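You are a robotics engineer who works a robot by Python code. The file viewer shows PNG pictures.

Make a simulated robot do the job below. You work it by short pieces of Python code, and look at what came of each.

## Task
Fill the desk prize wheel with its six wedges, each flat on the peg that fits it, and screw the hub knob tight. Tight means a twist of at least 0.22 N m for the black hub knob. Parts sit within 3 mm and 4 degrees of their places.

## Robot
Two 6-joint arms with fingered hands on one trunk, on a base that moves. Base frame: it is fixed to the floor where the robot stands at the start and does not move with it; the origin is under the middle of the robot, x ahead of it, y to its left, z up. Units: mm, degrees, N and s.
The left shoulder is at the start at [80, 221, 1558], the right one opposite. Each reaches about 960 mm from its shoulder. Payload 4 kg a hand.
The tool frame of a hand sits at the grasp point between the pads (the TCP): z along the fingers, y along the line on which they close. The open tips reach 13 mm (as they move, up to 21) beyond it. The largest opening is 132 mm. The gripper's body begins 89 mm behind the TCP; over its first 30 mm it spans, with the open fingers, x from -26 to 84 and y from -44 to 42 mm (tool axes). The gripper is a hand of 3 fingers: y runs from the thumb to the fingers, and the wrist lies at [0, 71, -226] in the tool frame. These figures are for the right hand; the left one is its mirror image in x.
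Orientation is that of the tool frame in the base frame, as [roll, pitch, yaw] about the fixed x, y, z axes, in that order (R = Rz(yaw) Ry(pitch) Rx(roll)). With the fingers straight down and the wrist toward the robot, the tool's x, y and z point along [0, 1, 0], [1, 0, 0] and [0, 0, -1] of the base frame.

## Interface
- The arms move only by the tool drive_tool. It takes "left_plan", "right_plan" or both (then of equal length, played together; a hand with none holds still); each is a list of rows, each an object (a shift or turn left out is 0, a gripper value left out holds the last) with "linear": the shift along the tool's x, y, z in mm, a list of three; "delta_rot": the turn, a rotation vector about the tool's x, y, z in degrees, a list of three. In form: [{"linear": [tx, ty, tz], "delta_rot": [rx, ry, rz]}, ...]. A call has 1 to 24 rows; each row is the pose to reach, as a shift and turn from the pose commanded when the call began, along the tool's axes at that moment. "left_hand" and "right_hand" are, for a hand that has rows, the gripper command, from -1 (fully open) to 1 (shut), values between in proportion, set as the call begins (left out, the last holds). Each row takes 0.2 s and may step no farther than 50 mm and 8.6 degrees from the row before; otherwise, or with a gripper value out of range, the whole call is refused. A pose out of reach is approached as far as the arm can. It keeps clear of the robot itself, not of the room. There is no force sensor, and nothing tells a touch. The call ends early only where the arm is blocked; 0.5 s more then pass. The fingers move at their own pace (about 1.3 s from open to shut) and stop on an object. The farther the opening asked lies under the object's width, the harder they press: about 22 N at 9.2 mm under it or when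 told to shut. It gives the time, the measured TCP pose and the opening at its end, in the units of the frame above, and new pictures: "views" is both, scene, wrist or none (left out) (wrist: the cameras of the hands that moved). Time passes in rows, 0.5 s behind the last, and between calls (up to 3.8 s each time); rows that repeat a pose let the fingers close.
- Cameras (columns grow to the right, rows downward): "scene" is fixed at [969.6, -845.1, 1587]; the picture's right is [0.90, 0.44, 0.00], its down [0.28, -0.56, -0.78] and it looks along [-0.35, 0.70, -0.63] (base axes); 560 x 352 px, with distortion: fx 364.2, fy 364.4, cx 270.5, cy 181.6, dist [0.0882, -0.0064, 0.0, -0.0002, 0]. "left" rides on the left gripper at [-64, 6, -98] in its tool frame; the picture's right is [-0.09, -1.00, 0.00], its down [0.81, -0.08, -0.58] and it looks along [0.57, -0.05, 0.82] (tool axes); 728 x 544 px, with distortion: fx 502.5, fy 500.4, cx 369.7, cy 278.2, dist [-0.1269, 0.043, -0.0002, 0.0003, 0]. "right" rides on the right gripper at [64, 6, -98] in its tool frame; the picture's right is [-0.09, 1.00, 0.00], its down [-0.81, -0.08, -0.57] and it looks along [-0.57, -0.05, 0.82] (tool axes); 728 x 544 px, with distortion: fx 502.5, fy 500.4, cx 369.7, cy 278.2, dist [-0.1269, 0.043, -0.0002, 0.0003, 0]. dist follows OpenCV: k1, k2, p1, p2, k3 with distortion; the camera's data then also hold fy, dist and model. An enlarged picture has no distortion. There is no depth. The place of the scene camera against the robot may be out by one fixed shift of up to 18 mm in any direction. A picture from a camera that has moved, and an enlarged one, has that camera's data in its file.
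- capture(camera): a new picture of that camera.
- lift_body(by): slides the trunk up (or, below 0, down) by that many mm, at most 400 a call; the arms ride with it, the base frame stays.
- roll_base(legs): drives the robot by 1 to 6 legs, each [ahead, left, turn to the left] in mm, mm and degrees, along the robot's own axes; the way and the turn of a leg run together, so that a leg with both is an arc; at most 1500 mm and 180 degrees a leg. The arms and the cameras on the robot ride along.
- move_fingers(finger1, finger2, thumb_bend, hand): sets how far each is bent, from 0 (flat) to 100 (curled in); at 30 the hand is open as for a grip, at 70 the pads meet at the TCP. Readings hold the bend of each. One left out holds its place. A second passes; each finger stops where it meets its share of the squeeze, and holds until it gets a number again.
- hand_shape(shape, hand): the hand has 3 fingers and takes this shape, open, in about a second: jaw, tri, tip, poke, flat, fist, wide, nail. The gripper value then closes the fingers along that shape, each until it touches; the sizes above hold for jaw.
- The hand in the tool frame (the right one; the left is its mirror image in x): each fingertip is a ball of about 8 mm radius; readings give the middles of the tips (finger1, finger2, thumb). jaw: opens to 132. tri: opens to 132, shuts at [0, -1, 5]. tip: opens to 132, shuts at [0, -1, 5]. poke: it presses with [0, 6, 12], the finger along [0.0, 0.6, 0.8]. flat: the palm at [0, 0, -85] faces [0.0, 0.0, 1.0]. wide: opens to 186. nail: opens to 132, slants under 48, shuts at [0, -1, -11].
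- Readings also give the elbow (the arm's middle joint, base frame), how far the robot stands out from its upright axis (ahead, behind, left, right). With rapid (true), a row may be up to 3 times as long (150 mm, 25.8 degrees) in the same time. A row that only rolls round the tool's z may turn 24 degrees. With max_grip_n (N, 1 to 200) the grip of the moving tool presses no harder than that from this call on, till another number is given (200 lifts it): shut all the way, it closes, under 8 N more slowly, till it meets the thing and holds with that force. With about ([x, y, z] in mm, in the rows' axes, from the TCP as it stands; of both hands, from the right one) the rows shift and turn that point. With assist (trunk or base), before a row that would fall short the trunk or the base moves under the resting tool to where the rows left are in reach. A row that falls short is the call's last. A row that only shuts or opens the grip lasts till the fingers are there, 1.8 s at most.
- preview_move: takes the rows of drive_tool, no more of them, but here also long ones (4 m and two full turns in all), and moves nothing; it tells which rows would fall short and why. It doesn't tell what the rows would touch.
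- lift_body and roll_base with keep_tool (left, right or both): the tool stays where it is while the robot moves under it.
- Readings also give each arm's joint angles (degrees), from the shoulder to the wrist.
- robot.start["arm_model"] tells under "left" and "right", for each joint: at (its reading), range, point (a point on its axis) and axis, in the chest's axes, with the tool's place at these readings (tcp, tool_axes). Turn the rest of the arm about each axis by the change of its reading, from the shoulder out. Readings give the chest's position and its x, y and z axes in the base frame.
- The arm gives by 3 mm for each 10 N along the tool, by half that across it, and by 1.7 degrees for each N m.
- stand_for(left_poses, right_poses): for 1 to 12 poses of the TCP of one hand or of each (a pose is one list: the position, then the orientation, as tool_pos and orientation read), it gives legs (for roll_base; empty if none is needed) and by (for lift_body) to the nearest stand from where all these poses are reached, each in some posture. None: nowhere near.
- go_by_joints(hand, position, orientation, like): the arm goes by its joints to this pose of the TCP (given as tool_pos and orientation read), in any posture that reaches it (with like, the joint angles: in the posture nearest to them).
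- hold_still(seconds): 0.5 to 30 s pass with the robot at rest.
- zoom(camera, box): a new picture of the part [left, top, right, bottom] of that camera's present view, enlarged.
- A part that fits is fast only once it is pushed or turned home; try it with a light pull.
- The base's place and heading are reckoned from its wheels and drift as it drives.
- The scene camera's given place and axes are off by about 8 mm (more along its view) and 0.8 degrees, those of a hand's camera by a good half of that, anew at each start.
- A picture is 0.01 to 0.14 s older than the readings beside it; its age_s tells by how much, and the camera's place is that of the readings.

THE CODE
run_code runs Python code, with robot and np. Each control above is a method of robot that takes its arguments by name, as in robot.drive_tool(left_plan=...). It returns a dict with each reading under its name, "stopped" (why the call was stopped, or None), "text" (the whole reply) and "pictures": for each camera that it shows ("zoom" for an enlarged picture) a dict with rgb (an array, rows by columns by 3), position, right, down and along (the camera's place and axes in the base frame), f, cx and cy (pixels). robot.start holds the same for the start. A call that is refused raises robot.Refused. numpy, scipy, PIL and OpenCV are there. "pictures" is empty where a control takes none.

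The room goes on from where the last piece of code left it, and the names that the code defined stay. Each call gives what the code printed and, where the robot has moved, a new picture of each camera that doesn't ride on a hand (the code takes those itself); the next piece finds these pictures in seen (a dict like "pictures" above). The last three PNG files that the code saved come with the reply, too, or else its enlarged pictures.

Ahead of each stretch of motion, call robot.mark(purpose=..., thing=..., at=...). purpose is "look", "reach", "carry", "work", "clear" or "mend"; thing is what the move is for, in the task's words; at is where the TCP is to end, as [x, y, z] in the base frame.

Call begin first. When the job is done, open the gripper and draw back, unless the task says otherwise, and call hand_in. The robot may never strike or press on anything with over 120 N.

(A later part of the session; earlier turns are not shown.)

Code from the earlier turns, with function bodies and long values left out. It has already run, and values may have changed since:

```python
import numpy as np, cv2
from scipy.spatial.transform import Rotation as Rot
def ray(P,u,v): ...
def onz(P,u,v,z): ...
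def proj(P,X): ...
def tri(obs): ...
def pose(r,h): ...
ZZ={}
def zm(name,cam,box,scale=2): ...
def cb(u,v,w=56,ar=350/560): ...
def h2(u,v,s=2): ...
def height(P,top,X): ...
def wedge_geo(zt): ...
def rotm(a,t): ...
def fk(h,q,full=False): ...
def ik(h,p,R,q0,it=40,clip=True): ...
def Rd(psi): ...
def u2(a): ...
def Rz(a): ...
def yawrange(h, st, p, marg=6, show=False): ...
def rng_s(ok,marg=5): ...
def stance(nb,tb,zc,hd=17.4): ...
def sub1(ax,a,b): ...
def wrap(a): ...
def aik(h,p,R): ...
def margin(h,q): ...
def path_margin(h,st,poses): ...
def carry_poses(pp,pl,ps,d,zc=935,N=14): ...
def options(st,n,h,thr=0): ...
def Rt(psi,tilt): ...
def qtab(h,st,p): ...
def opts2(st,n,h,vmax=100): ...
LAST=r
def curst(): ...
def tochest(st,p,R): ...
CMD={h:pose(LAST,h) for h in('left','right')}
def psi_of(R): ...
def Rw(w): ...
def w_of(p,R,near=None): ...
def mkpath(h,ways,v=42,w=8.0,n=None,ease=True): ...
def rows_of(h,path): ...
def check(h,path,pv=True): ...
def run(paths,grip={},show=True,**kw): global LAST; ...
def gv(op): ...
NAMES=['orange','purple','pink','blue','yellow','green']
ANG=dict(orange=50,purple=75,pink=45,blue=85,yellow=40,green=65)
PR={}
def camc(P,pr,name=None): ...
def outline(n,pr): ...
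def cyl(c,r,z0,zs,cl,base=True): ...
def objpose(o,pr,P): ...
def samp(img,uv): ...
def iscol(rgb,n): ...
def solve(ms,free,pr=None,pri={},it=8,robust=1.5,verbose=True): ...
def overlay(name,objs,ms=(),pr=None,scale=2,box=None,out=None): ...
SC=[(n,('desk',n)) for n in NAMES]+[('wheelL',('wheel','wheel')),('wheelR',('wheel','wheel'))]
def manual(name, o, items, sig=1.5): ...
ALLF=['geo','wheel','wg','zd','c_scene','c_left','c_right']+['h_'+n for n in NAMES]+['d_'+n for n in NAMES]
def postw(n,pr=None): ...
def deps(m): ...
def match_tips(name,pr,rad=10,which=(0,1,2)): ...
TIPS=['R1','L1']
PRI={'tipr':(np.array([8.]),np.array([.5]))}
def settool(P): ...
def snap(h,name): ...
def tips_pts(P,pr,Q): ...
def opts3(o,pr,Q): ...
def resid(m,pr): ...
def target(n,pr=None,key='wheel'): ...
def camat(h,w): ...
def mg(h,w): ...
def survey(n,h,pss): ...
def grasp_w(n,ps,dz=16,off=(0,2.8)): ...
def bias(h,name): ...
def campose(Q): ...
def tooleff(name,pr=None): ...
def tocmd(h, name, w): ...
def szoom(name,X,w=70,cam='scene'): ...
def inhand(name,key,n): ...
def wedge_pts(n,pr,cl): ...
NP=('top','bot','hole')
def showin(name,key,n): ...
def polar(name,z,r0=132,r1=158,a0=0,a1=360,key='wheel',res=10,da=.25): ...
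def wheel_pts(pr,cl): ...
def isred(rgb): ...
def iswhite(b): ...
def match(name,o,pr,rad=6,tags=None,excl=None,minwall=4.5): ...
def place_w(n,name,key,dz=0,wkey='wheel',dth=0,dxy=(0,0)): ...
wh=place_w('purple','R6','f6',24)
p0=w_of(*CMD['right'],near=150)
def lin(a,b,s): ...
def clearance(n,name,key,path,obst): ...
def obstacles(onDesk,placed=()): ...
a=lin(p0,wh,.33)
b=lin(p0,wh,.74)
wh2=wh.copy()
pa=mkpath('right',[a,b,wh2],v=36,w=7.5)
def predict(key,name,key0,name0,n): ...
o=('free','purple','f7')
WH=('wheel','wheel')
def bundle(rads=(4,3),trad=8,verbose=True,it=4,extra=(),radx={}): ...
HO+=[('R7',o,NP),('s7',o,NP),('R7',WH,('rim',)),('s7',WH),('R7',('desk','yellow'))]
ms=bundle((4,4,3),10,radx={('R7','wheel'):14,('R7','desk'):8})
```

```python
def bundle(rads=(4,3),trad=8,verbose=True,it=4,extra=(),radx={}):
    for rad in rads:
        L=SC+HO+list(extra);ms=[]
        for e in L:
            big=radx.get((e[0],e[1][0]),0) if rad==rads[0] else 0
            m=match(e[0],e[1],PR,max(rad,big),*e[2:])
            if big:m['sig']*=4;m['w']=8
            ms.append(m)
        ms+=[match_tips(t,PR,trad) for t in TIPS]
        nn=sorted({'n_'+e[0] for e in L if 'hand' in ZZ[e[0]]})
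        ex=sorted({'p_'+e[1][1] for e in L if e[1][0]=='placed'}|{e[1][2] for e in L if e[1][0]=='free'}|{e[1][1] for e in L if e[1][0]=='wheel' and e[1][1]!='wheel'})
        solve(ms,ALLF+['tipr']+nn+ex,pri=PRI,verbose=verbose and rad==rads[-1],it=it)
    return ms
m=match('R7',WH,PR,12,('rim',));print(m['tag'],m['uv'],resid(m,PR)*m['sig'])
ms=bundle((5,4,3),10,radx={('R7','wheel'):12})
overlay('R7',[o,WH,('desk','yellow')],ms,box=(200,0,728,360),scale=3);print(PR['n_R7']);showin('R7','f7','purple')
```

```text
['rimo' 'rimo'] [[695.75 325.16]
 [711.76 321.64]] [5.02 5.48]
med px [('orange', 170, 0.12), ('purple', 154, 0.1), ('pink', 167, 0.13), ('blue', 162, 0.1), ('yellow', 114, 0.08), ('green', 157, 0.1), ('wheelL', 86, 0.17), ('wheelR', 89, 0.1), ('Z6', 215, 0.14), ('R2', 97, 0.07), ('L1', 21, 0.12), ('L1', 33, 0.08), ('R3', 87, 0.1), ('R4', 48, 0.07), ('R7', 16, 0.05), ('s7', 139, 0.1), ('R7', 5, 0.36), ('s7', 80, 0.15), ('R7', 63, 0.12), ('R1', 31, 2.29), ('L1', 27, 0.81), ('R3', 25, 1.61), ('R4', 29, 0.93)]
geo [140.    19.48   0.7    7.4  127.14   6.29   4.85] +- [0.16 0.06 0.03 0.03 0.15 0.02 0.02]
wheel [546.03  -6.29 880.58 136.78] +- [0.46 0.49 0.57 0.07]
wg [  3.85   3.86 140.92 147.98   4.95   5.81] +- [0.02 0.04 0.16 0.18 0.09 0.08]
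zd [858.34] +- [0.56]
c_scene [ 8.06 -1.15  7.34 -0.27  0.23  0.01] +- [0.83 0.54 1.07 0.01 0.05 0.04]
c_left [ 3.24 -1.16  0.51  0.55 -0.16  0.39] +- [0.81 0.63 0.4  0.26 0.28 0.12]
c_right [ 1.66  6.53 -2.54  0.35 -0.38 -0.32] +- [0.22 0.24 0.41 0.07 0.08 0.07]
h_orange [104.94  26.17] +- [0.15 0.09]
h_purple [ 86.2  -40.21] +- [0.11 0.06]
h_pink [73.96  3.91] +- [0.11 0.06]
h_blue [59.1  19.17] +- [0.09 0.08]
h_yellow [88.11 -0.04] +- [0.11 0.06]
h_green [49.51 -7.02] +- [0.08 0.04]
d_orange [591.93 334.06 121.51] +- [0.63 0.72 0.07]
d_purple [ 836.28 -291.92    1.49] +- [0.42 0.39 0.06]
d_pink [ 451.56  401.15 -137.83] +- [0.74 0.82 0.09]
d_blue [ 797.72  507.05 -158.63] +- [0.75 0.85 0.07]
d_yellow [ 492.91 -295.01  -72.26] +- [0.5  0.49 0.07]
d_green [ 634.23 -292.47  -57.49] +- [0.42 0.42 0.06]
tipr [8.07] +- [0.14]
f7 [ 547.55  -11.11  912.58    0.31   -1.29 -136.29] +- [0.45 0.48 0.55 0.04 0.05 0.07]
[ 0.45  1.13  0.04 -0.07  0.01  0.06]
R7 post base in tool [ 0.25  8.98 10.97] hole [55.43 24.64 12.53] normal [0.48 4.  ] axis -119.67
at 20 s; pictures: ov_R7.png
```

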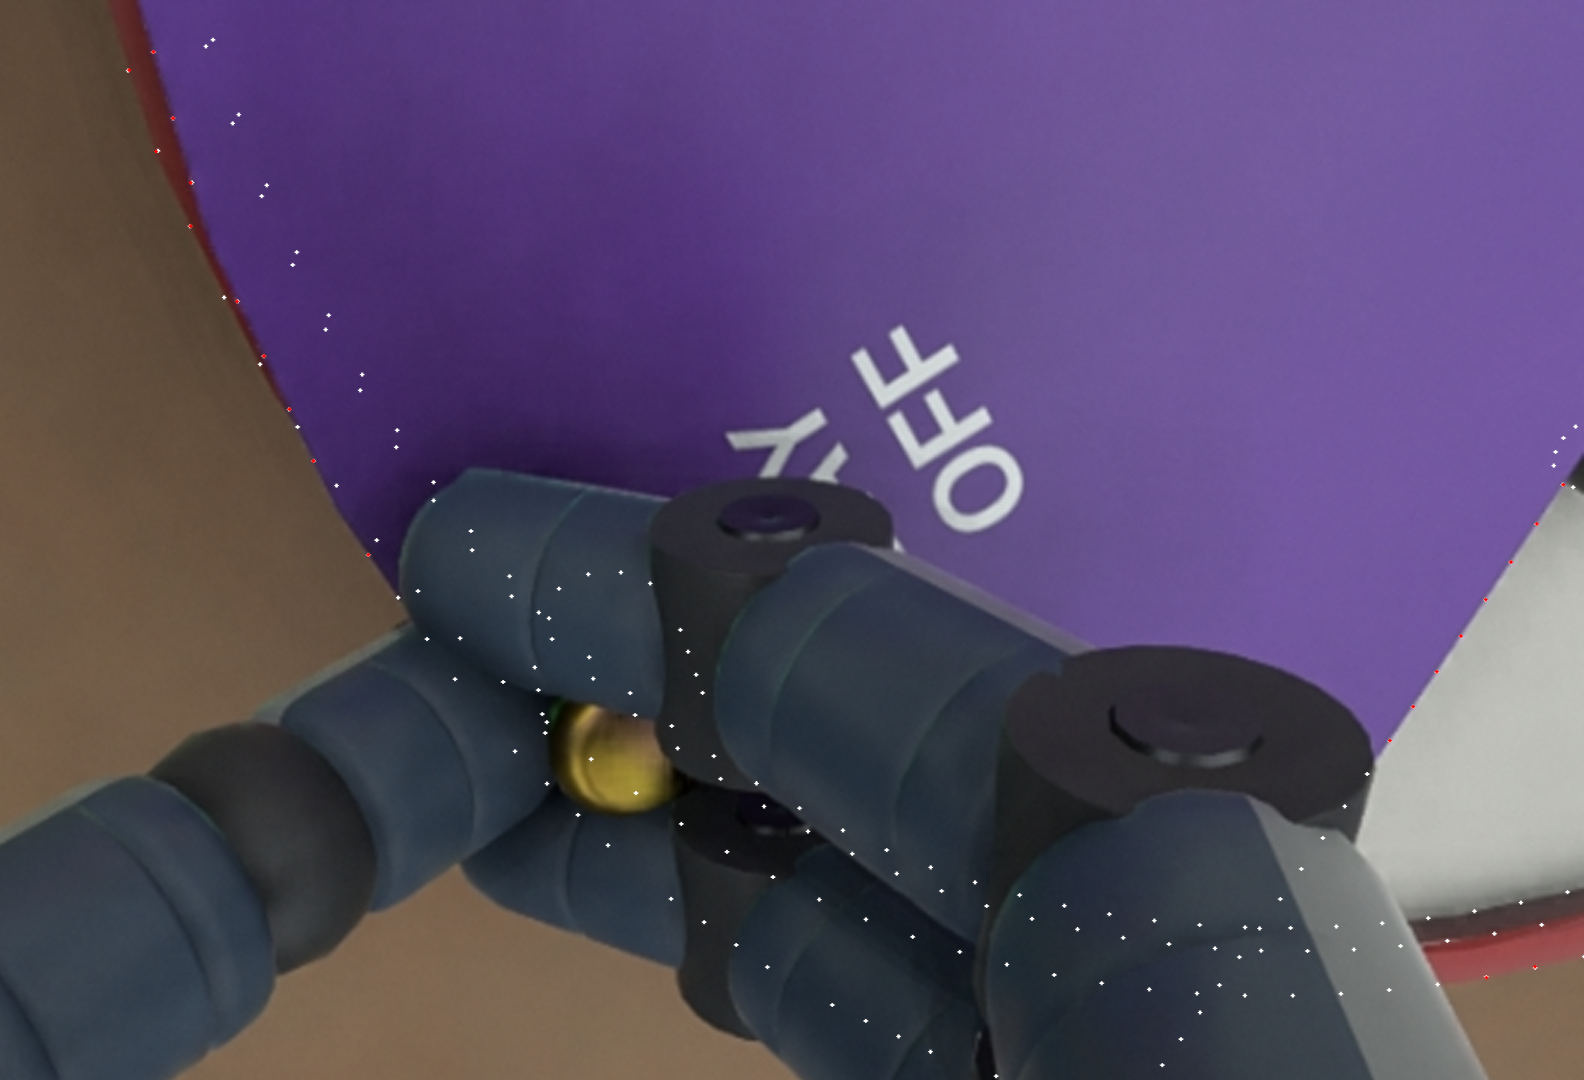

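```python
def err(n,key,wkey='wheel'):
    t,R=objpose(('free',n,key),PR,None);c,th=target(n,key=wkey);hole=np.r_[PR['h_'+n],0];V=outline(n,PR)
    Rt_=Rz(th);e=Rt_.T@(t+R@hole-(c+Rt_@hole))
    cs=[Rt_.T@(t+R@np.r_[V[k],0]-(c+Rt_@np.r_[V[k],0])) for k in(0,1,5,9)]
    print(n,'hole err (radial,tang,z)',e,'yaw %.2f'%wrap(PR[key][5]-th),'tilt',PR[key][3:5],'| tip',cs[0],'c1',cs[1],'mid',cs[2],'c9',cs[3])
    return e
def measure(n,h,tagn,prev,sbox=80,rad0=8,wheel_tags=None,others=(),scene=True,wkey='wheel',soff=None,draw=True):
    # hand + scene picture; fit the held wedge and the hand pose against the wheel
    name=('R' if h=='right' else 'L')+str(tagn);key='f'+str(tagn);sn='s'+str(tagn)
    snap(h,name);predict(key,name,prev[1],prev[0],n);o=('free',n,key)
    L=[(name,o,NP),(name,('wheel',wkey),wheel_tags)]+[(name,x,NP+('post',)) for x in others]
    if scene:
        c,th=target(n);szoom(sn,c+np.r_[60*u2(th),10],sbox);L+=[(sn,o,NP)]
    for rad in(rad0,5,3):
        ms=[match(a,b,PR,rad,c) for a,b,c in L]
        for m in ms:
            if rad==rad0:m['sig']*=3
        solve(ms,[key,'n_'+name],pri=PRI,verbose=False)
    print([(m['name'],m['o'][0],len(m['uv']),round(float(np.median(np.abs(resid(m,PR)))*m['sig']),2) if len(m['uv']) else None) for m in ms],'n',PR['n_'+name])
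    showin(name,key,n);err(n,key,wkey)
    if draw:
        overlay(name,[o,('wheel',wkey)]+list(others),ms)
        if scene:overlay(sn,[o,('wheel',wkey)],ms)
    return name,key
err('purple','f7')
w=tocmd('right','R7',place_w('purple','R7','f7',16));print(w)
run({'right':mkpath('right',[w],v=6,w=2)})
cur=measure('purple','right',8,('R7','f7'),others=[('desk','yellow')])
```

```text
purple hole err (radial,tang,z) [ 1.86  3.66 26.33] yaw -0.56 tilt [ 0.31 -1.29] | tip [ 2.17  4.36 24.89] c1 [ 1.42  3.42 26.66] mid [ 2.24  3.13 27.76] c9 [ 3.07  3.41 27.57]
[448.29 -95.84 915.55  14.77  -4.22   0.84]
right cmd [448.29 -95.84 915.55  14.77  -4.22   0.84] meas [447.4  -95.7  915.5   14.67  -4.     0.9 ] open 1.4 q [-58.9, -13.4, 0.0, 98.7, 32.3, -101.3, 63.7] chest 1586.2 t 21.6
R8 tool by camera [446.82 -96.22 916.48  14.65  -4.14   0.85]
[('R8', 'free', 16, 0.09), ('R8', 'wheel', 13, 0.28), ('R8', 'desk', 44, 0.1), ('s8', 'free', 141, 0.08)] n [ 0.34 -0.46  1.24 -0.02 -0.16 -0.02]
R8 post base in tool [ 0.06  9.14 10.89] hole [55.23 24.86 12.48] normal [0.45 4.22] axis -119.61
purple hole err (radial,tang,z) [-1.99  0.26 17.35] yaw -0.13 tilt [-0.46  0.  ] | tip [-1.92  0.41 17.12] c1 [-2.09  0.2  17.7 ] mid [-1.9   0.14 17.03] c9 [-1.71  0.2  16.35]
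at 22 s; pictures: scene, s8.png, ov_R8.png, ov_s8.png
```

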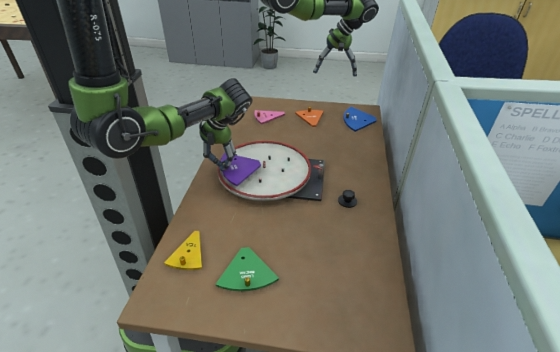

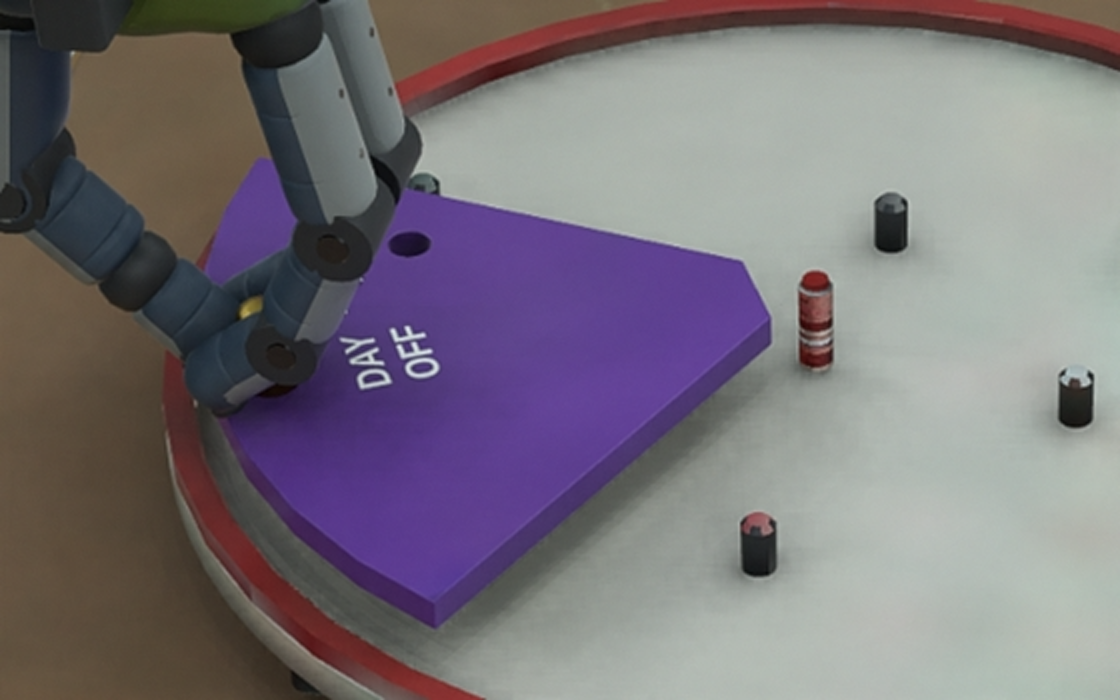

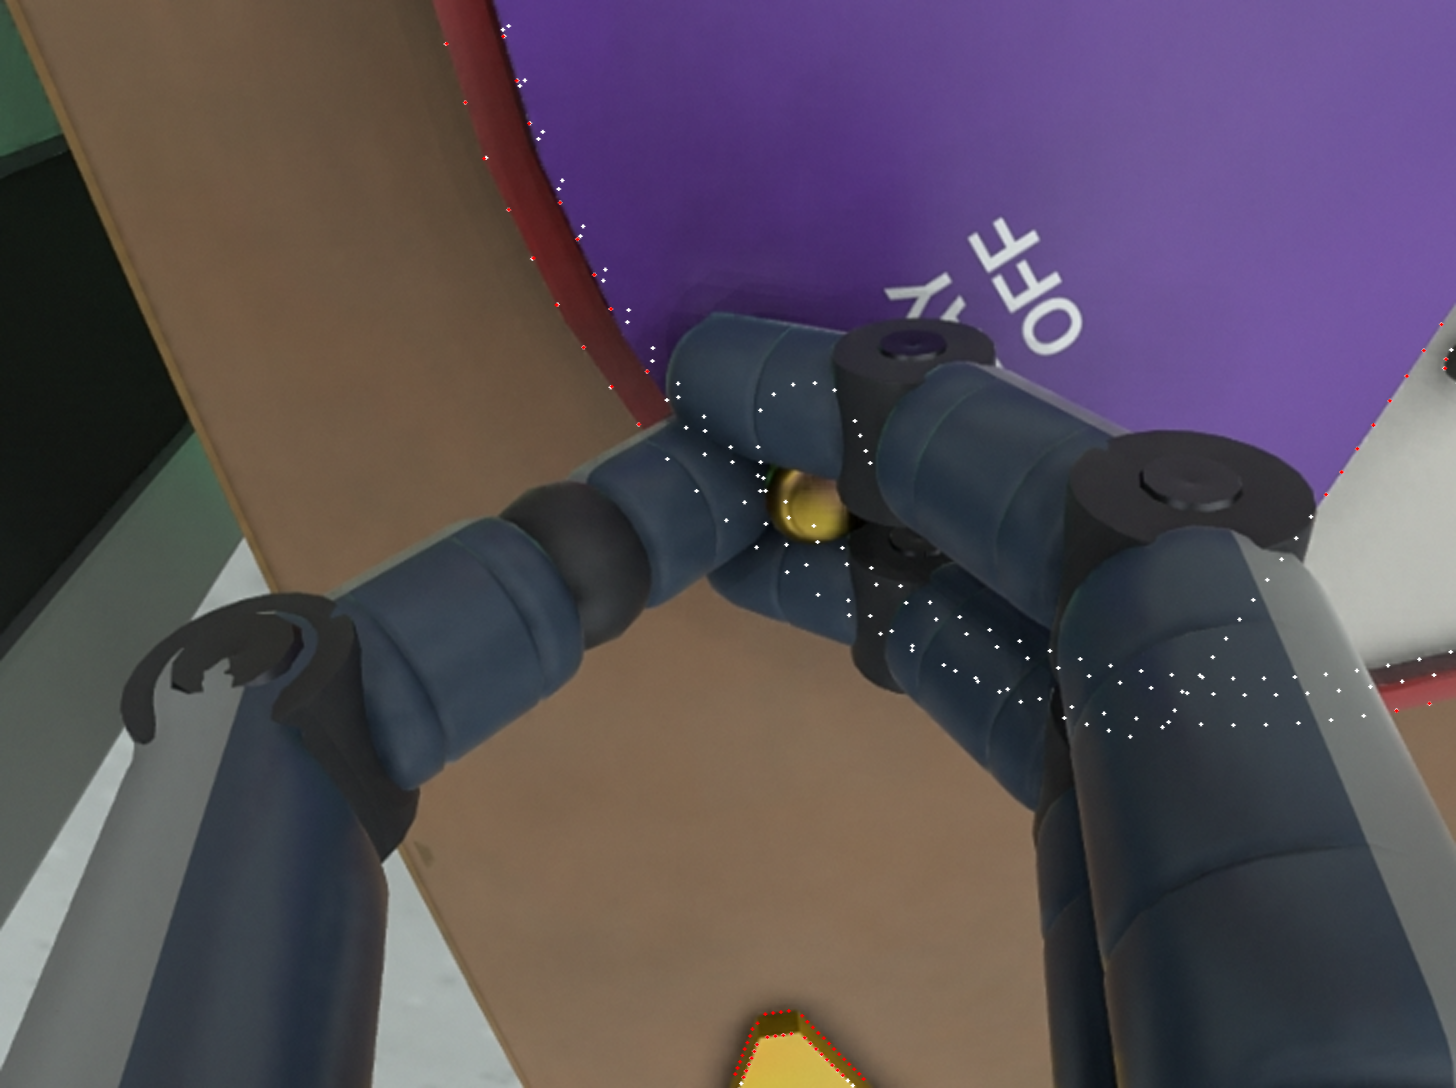

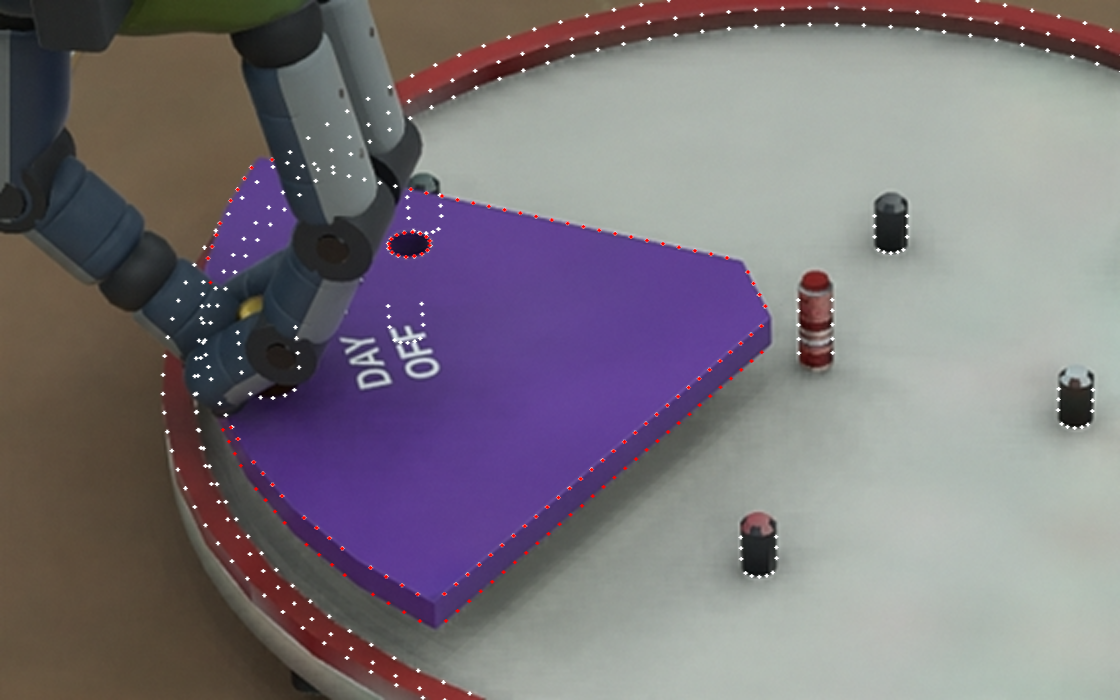

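```python
w1=tocmd('right',cur[0],place_w('purple',*cur,14.5));w2=tocmd('right',cur[0],place_w('purple',*cur,8));print(w1,w2)
run({'right':[w1,lin(w1,w2,.3),lin(w1,w2,.65),w2]})
cur=measure('purple','right',9,cur,others=[('desk','yellow')])
```

```text
[446.76 -97.01 912.99  14.92  -4.44   0.44] [446.76 -97.01 906.49  14.92  -4.44   0.44]
right cmd [446.76 -97.01 906.49  14.92  -4.44   0.44] meas [444.5  -97.1  908.5   15.08  -4.3    0.4 ] open 1.3 q [-59.9, -13.3, 0.0, 97.3, 31.8, -100.0, 63.7] chest 1586.2 t 22.7
R9 tool by camera [443.72 -97.13 907.45  14.99  -4.45   0.52]
[('R9', 'free', 16, 0.11), ('R9', 'wheel', 9, 0.31), ('R9', 'desk', 33, 0.09), ('s9', 'free', 140, 0.07)] n [ 0.29  0.37  0.26 -0.1  -0.04 -0.02]
R9 post base in tool [-0.35  9.34 11.1 ] hole [54.65 25.65 12.69] normal [0.5 3.9] axis -118.99
purple hole err (radial,tang,z) [ 0.75 -0.3   9.3 ] yaw -0.35 tilt [0.3  0.39] | tip [0.93 0.12 9.94] c1 [ 0.48 -0.46  8.89] mid [ 0.99 -0.63  9.15] c9 [ 1.51 -0.46  9.79]
at 23 s; pictures: scene, s9.png, ov_R9.png, ov_s9.png
```

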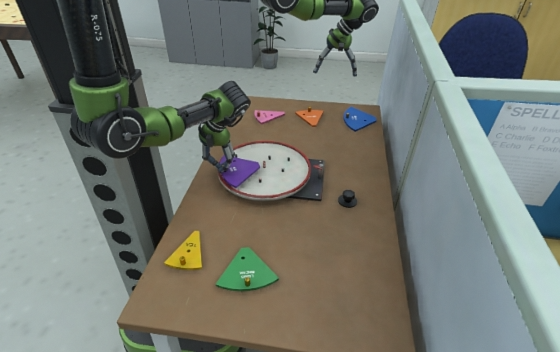

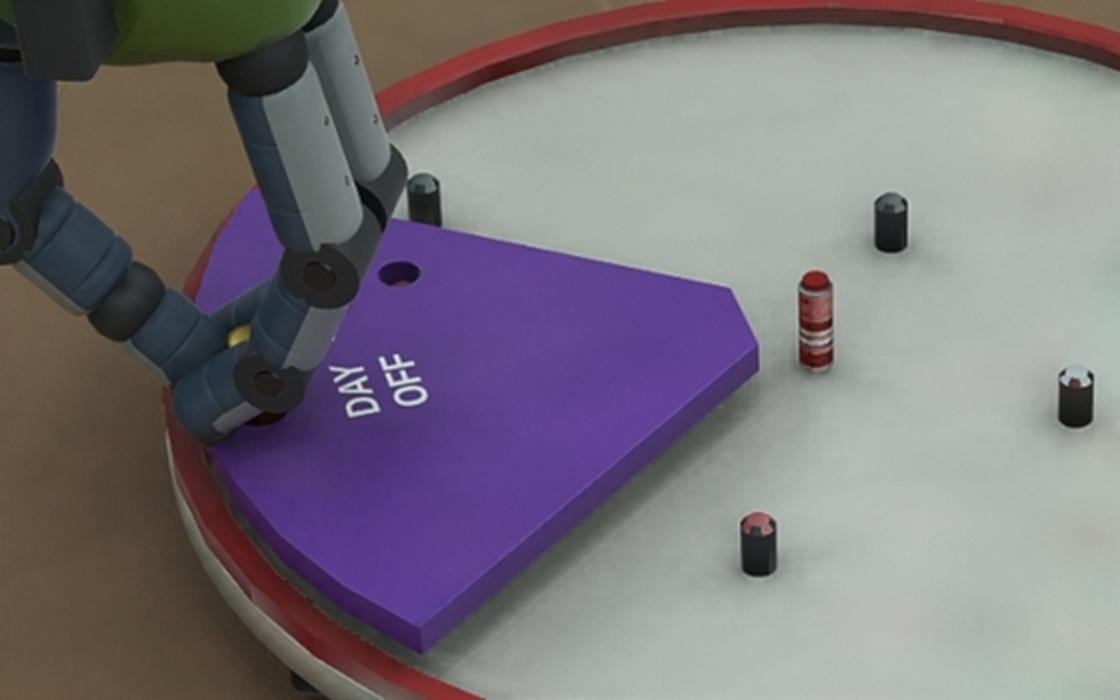

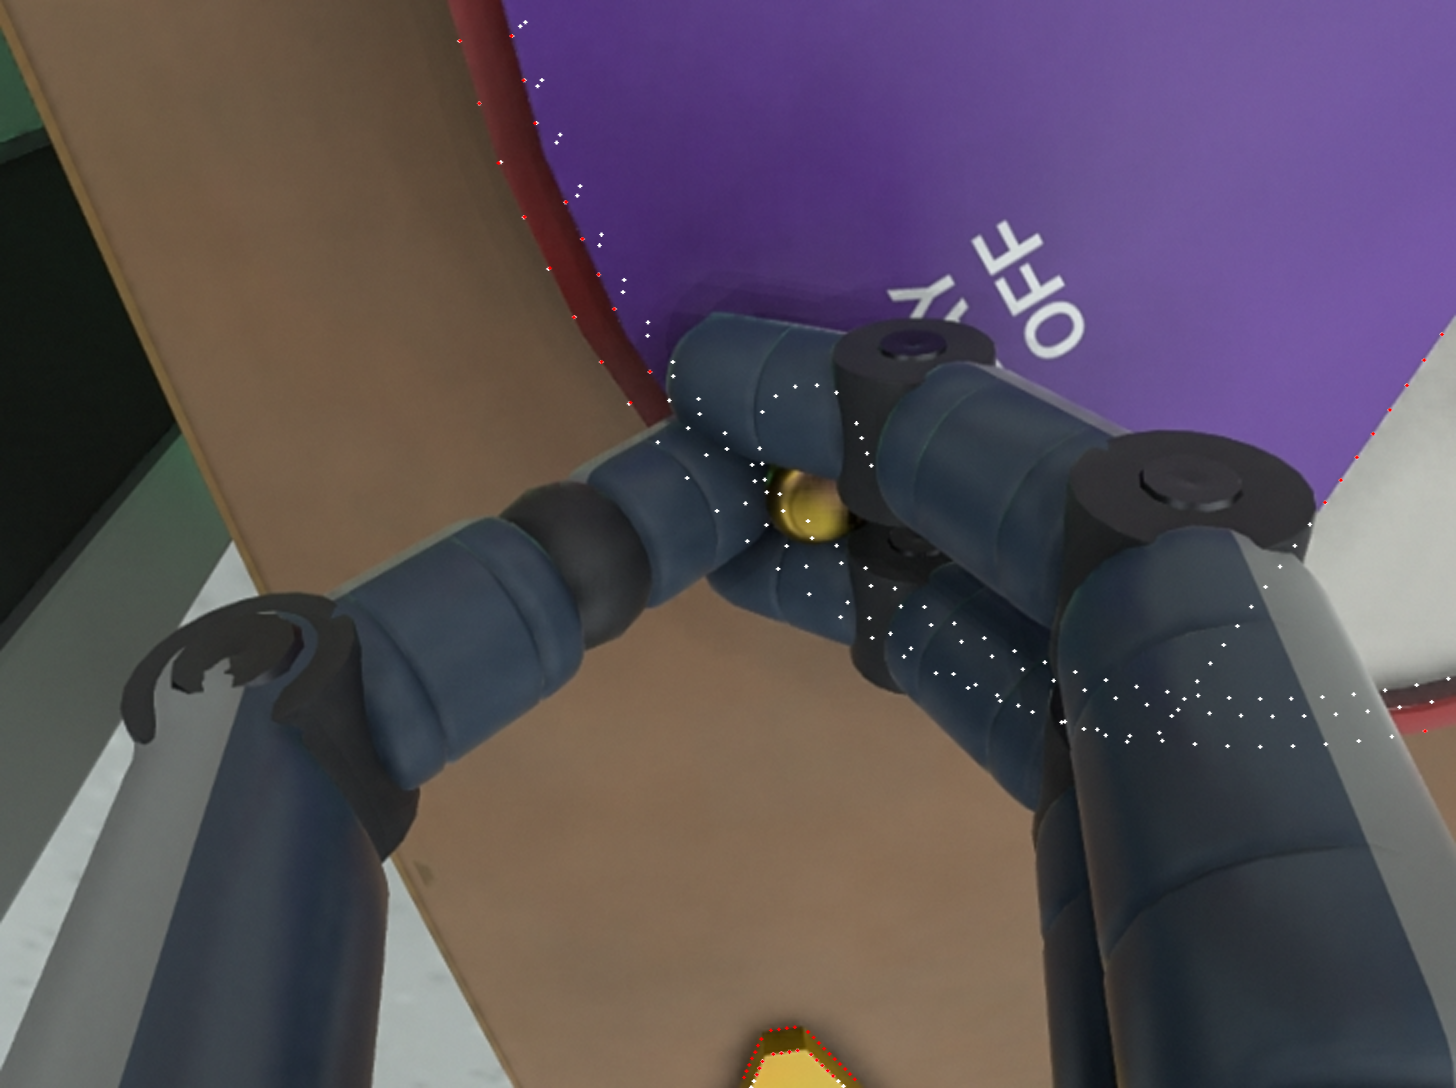

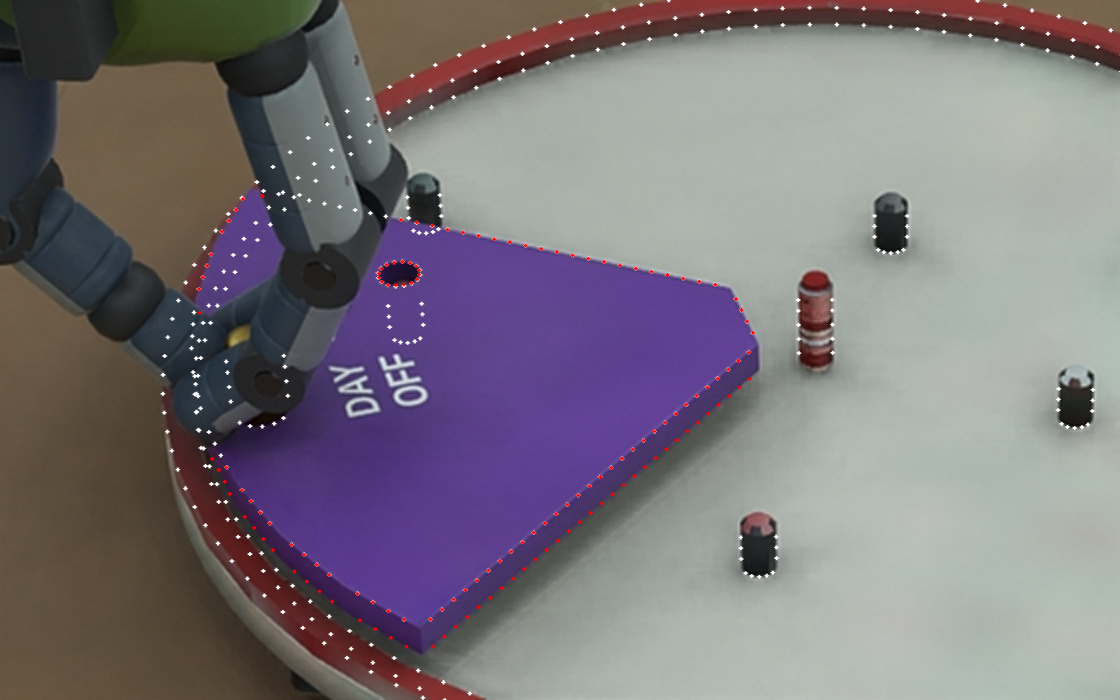

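```python
c,th=target('purple');dxy=-0.3*u2(th)
w1=tocmd('right',cur[0],place_w('purple',*cur,7,dxy=dxy));w2=tocmd('right',cur[0],place_w('purple',*cur,-0.7,dxy=dxy));print(w1,w2)
run({'right':[w1,lin(w1,w2,.35),lin(w1,w2,.7),w2]})
cur=measure('purple','right',10,cur,others=[('desk','yellow')])
```

```text
[448.18 -96.55 904.34  15.26  -3.95   0.52] [448.18 -96.55 896.64  15.26  -3.95   0.52]
right cmd [448.18 -96.55 896.64  15.26  -3.95   0.52] meas [445.4  -97.4  898.9   14.99  -3.7    0.3 ] open 1.3 q [-59.1, -12.5, 0.0, 95.0, 31.9, -99.6, 62.4] chest 1586.3 t 23.8
R10 tool by camera [446.   -97.53 898.88  15.09  -3.84   0.31]
[('R10', 'free', 16, 0.07), ('R10', 'wheel', 10, 0.32), ('R10', 'desk', 14, 0.12), ('s10', 'free', 120, 0.07)] n [ 0.48 -0.35  0.2  -0.08 -0.08  0.04]
R10 post base in tool [ 0.18  9.16 10.81] hole [55.28 25.14 12.14] normal [0.26 3.84] axis -119.36
purple hole err (radial,tang,z) [-0.8   0.25  0.42] yaw 0.04 tilt [-0.01 -0.06] | tip [-0.83  0.19  0.34] c1 [-0.77  0.26  0.45] mid [-0.83  0.28  0.46] c9 [-0.9   0.26  0.42]
at 24 s; pictures: scene, s10.png, ov_R10.png, ov_s10.png
```

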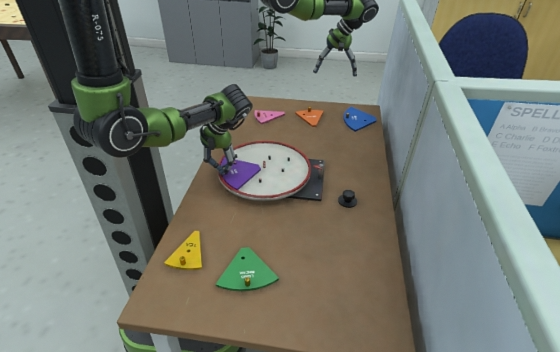

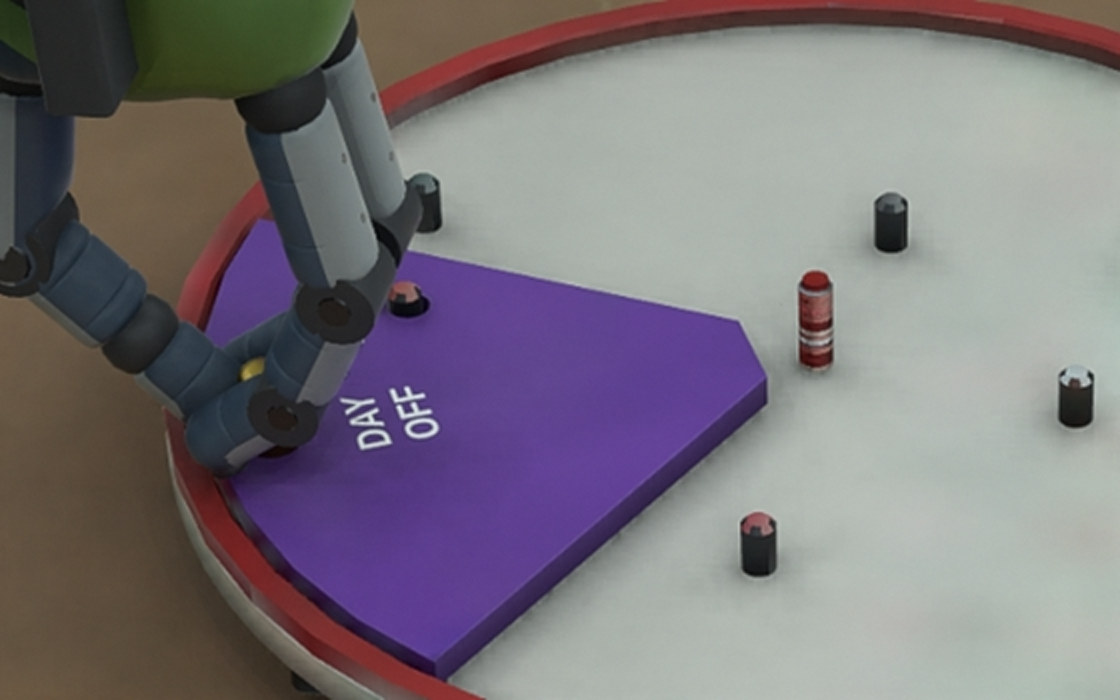

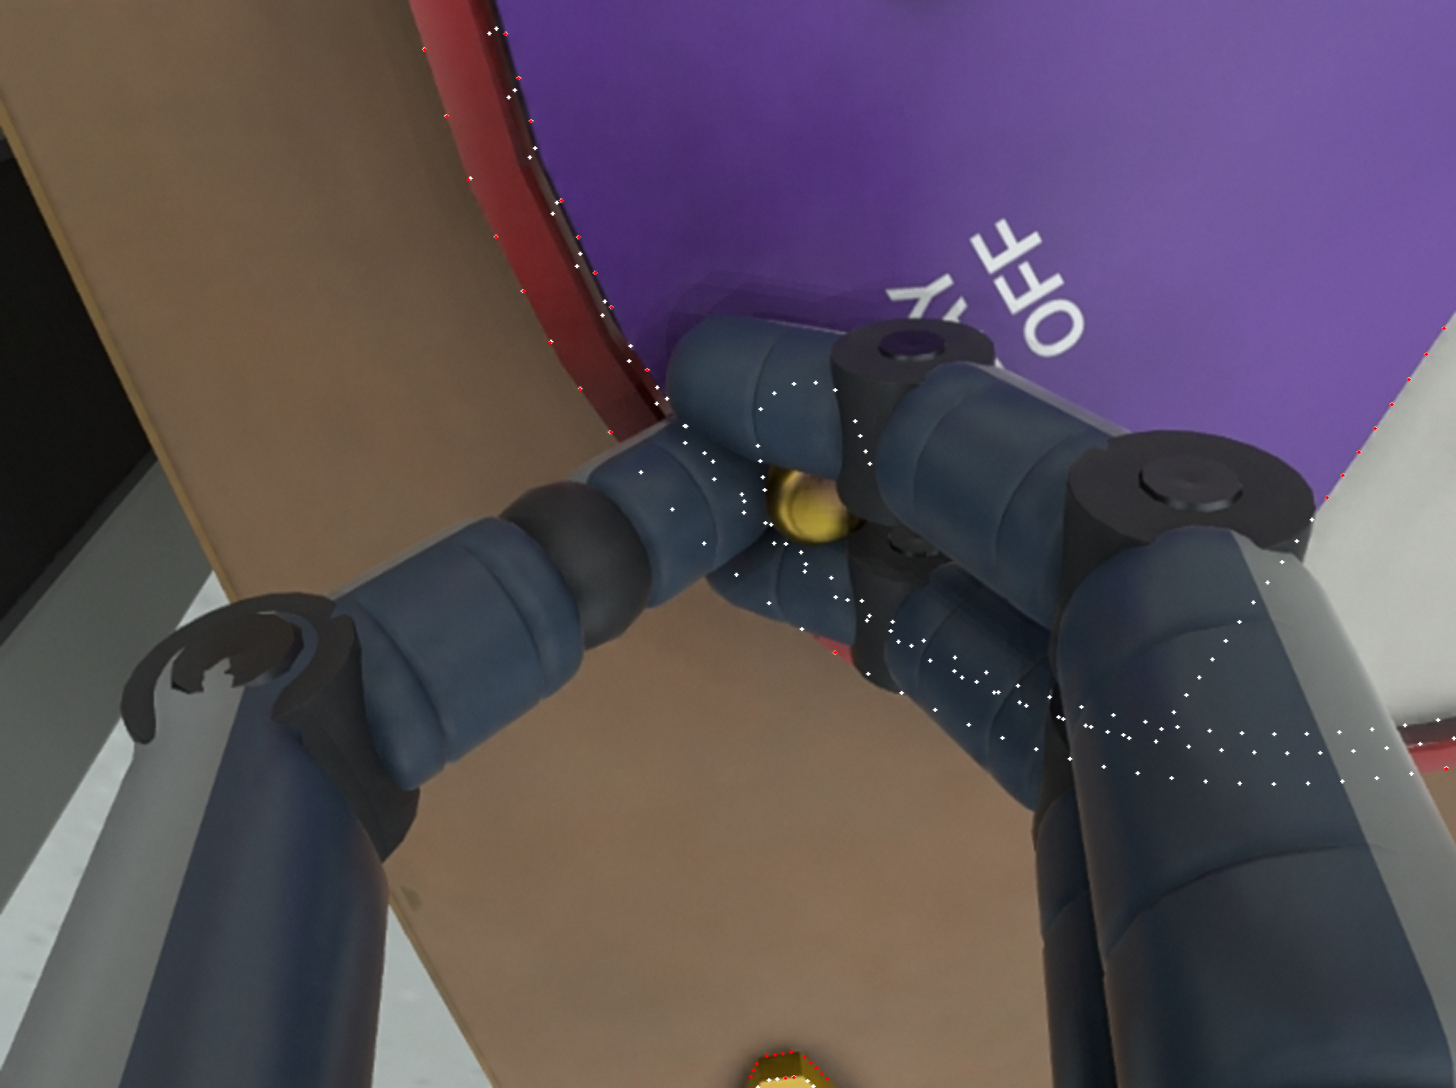

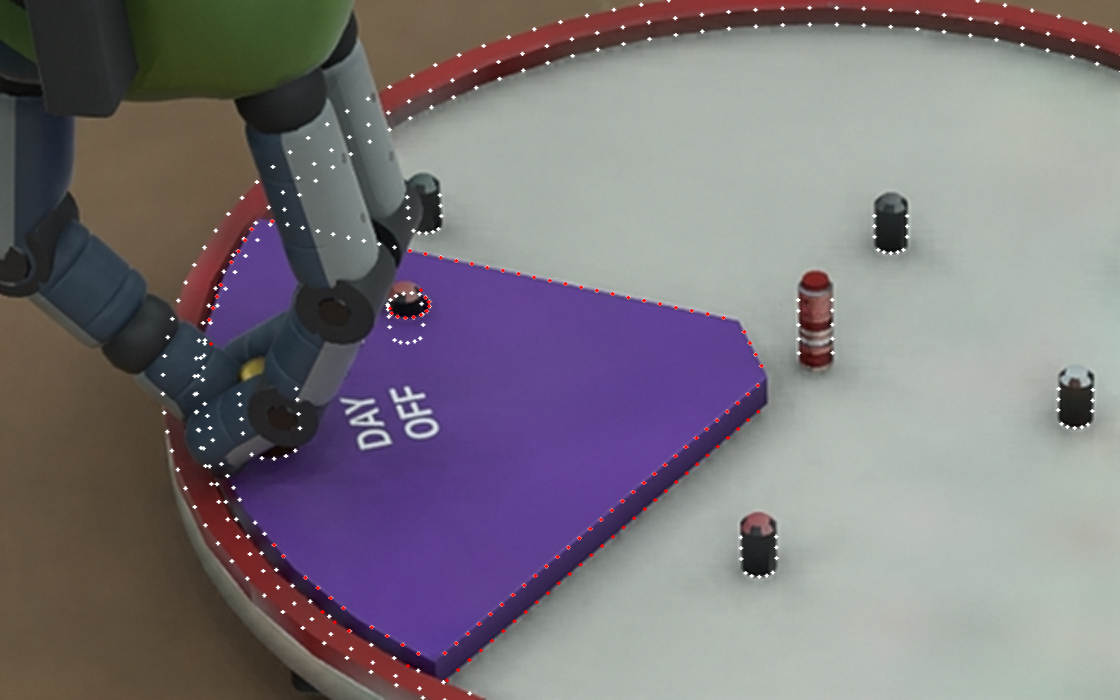

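```python
print(LAST['right_bend'])
w=w_of(*CMD['right']);robot.mark(purpose='clear',thing='purple wedge',at=[float(w[0]),float(w[1]),float(w[2]+40)])
r=robot.move_fingers(finger1=57,thumb_bend=57,hand='right');LAST=r;print(r['stopped'],r['right_bend'],r['right_fingertips'])
cur=measure('purple','right',11,cur,others=[('desk','yellow')],rad0=12)
```

```text
[73.0, 73.0, 76.0]
None [70.0, 72.0, 52.0] [[11.0, 10.0, 1.5], [-11.6, 5.4, 3.6], [-0.2, -38.9, 3.1]]
R11 tool by camera [445.33 -97.57 899.95  15.1   -3.86   0.34]
[('R11', 'free', 16, 0.1), ('R11', 'wheel', 11, 0.28), ('R11', 'desk', 16, 0.11), ('s11', 'free', 124, 0.08)] n [ 0.04 -0.38  0.53 -0.03 -0.02 -0.05]
R11 post base in tool [-0.05 10.62 11.55] hole [55.14 26.25 12.93] normal [0.34 3.84] axis -119.71
purple hole err (radial,tang,z) [-0.9   0.27  0.49] yaw 0.51 tilt [ 0.02 -0.04] | tip [-1.15 -0.36  0.45] c1 [-0.5   0.5   0.49] mid [-1.26  0.75  0.54] c9 [-2.02  0.49  0.54]
at 25 s; pictures: scene, s11.png, ov_R11.png, ov_s11.png
```

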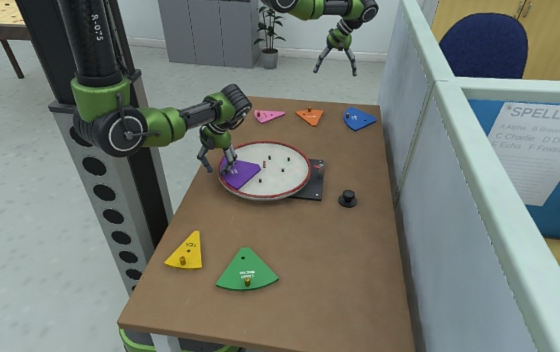

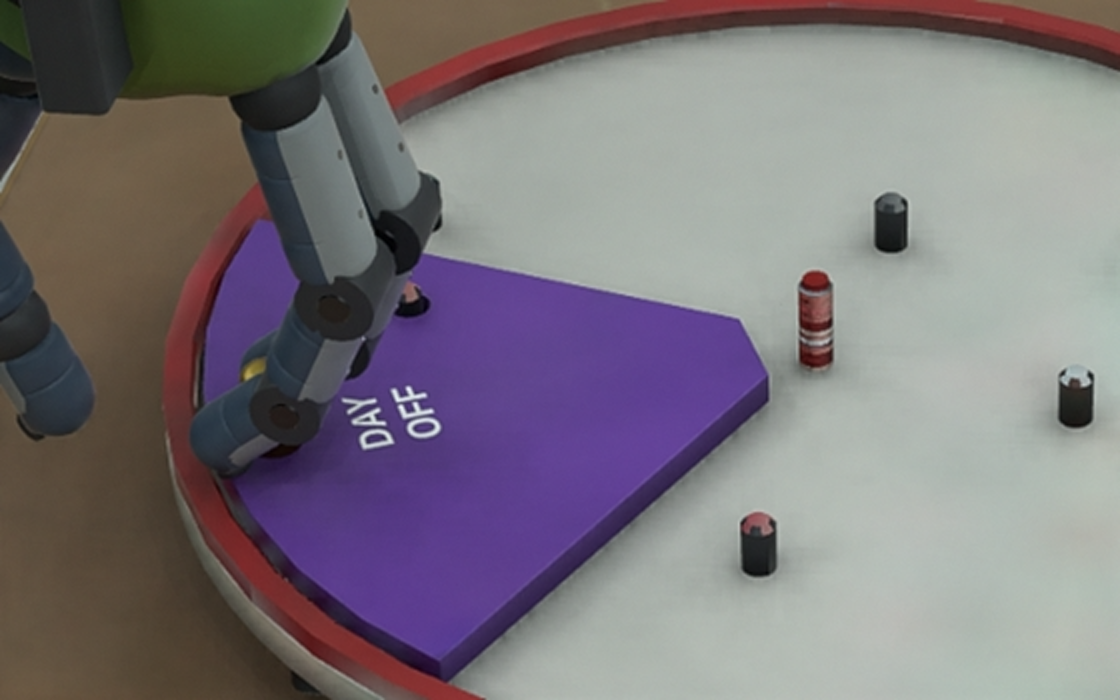

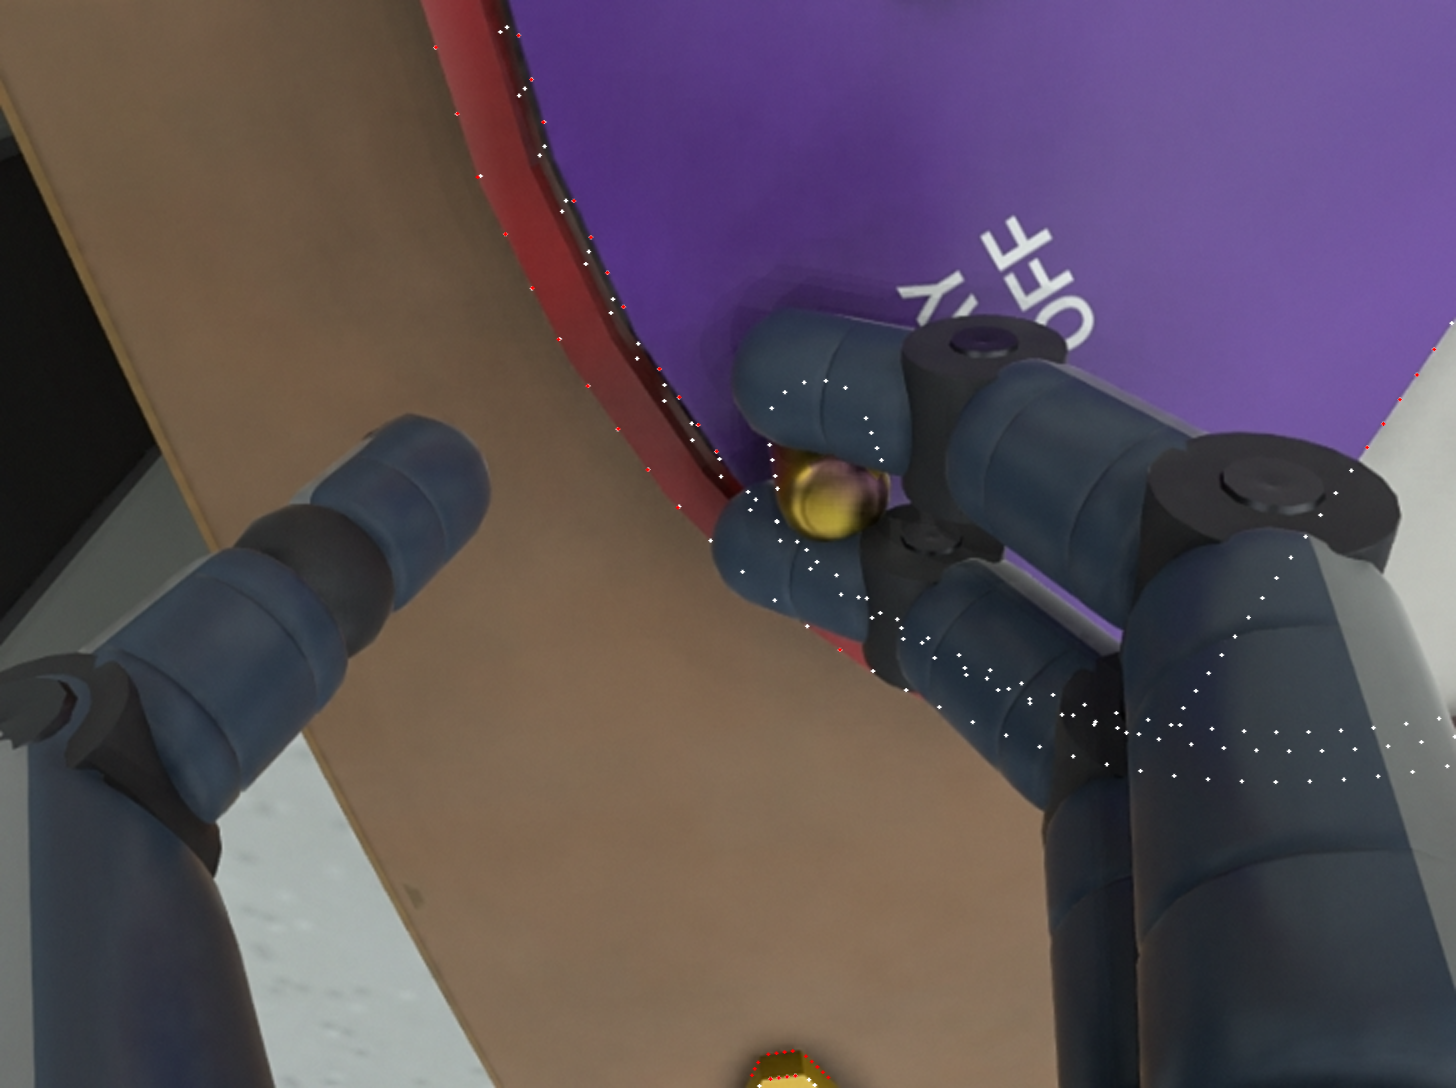

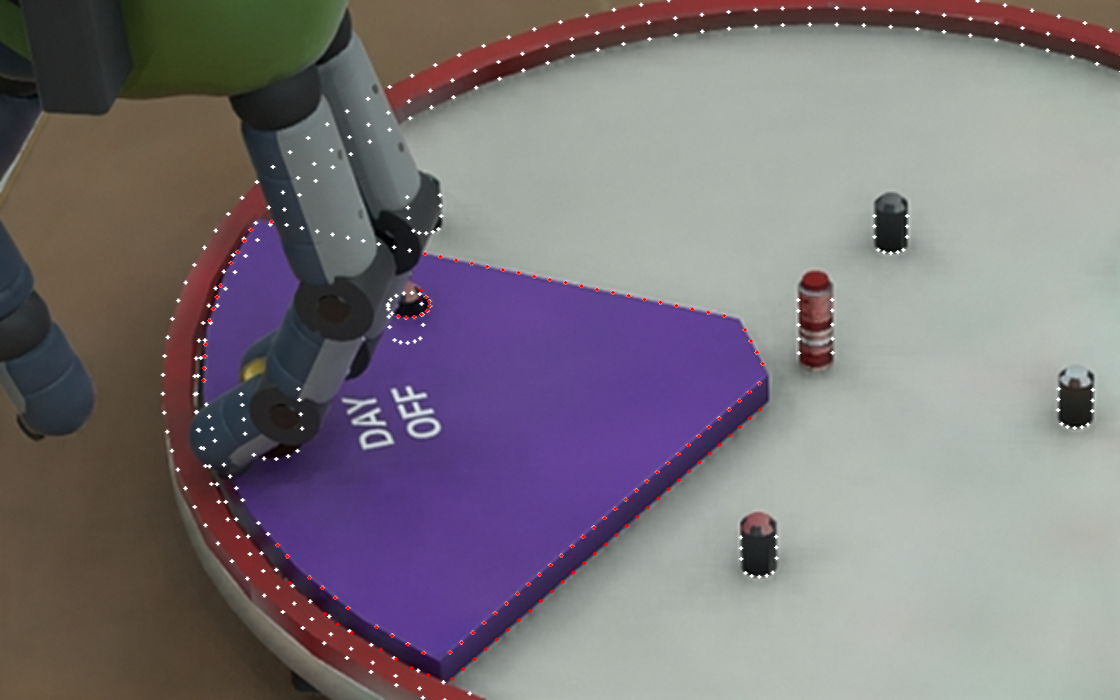

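```python
r=robot.move_fingers(finger1=52,hand='right');LAST=r;print(r['stopped'],r['right_bend'],r['right_fingertips'])
cur=measure('purple','right',12,cur,others=[('desk','yellow')],rad0=12,draw=False)
```

```text
None [54.0, 73.0, 54.0] [[12.1, 34.6, 2.2], [-12.2, 2.3, 1.4], [-0.7, -34.1, 2.7]]
R12 tool by camera [445.58 -97.95 899.83  14.92  -3.87   0.26]
[('R12', 'free', 19, 0.16), ('R12', 'wheel', 11, 0.2), ('R12', 'desk', 14, 0.2), ('s12', 'free', 108, 0.06)] n [ 1.04 -0.98  0.83  0.02  0.03 -0.01]
R12 post base in tool [ 0.78  7.62 10.61] hole [55.67 24.29 12.01] normal [0.27 3.88] axis -118.63
purple hole err (radial,tang,z) [-0.61 -0.24  0.6 ] yaw -0.75 tilt [0.   0.01] | tip [-0.22  0.68  0.61] c1 [-1.19 -0.56  0.59] mid [-0.09 -0.94  0.59] c9 [ 1.02 -0.58  0.6 ]
at 26 s; pictures: scene, R12.png, s12.png
```

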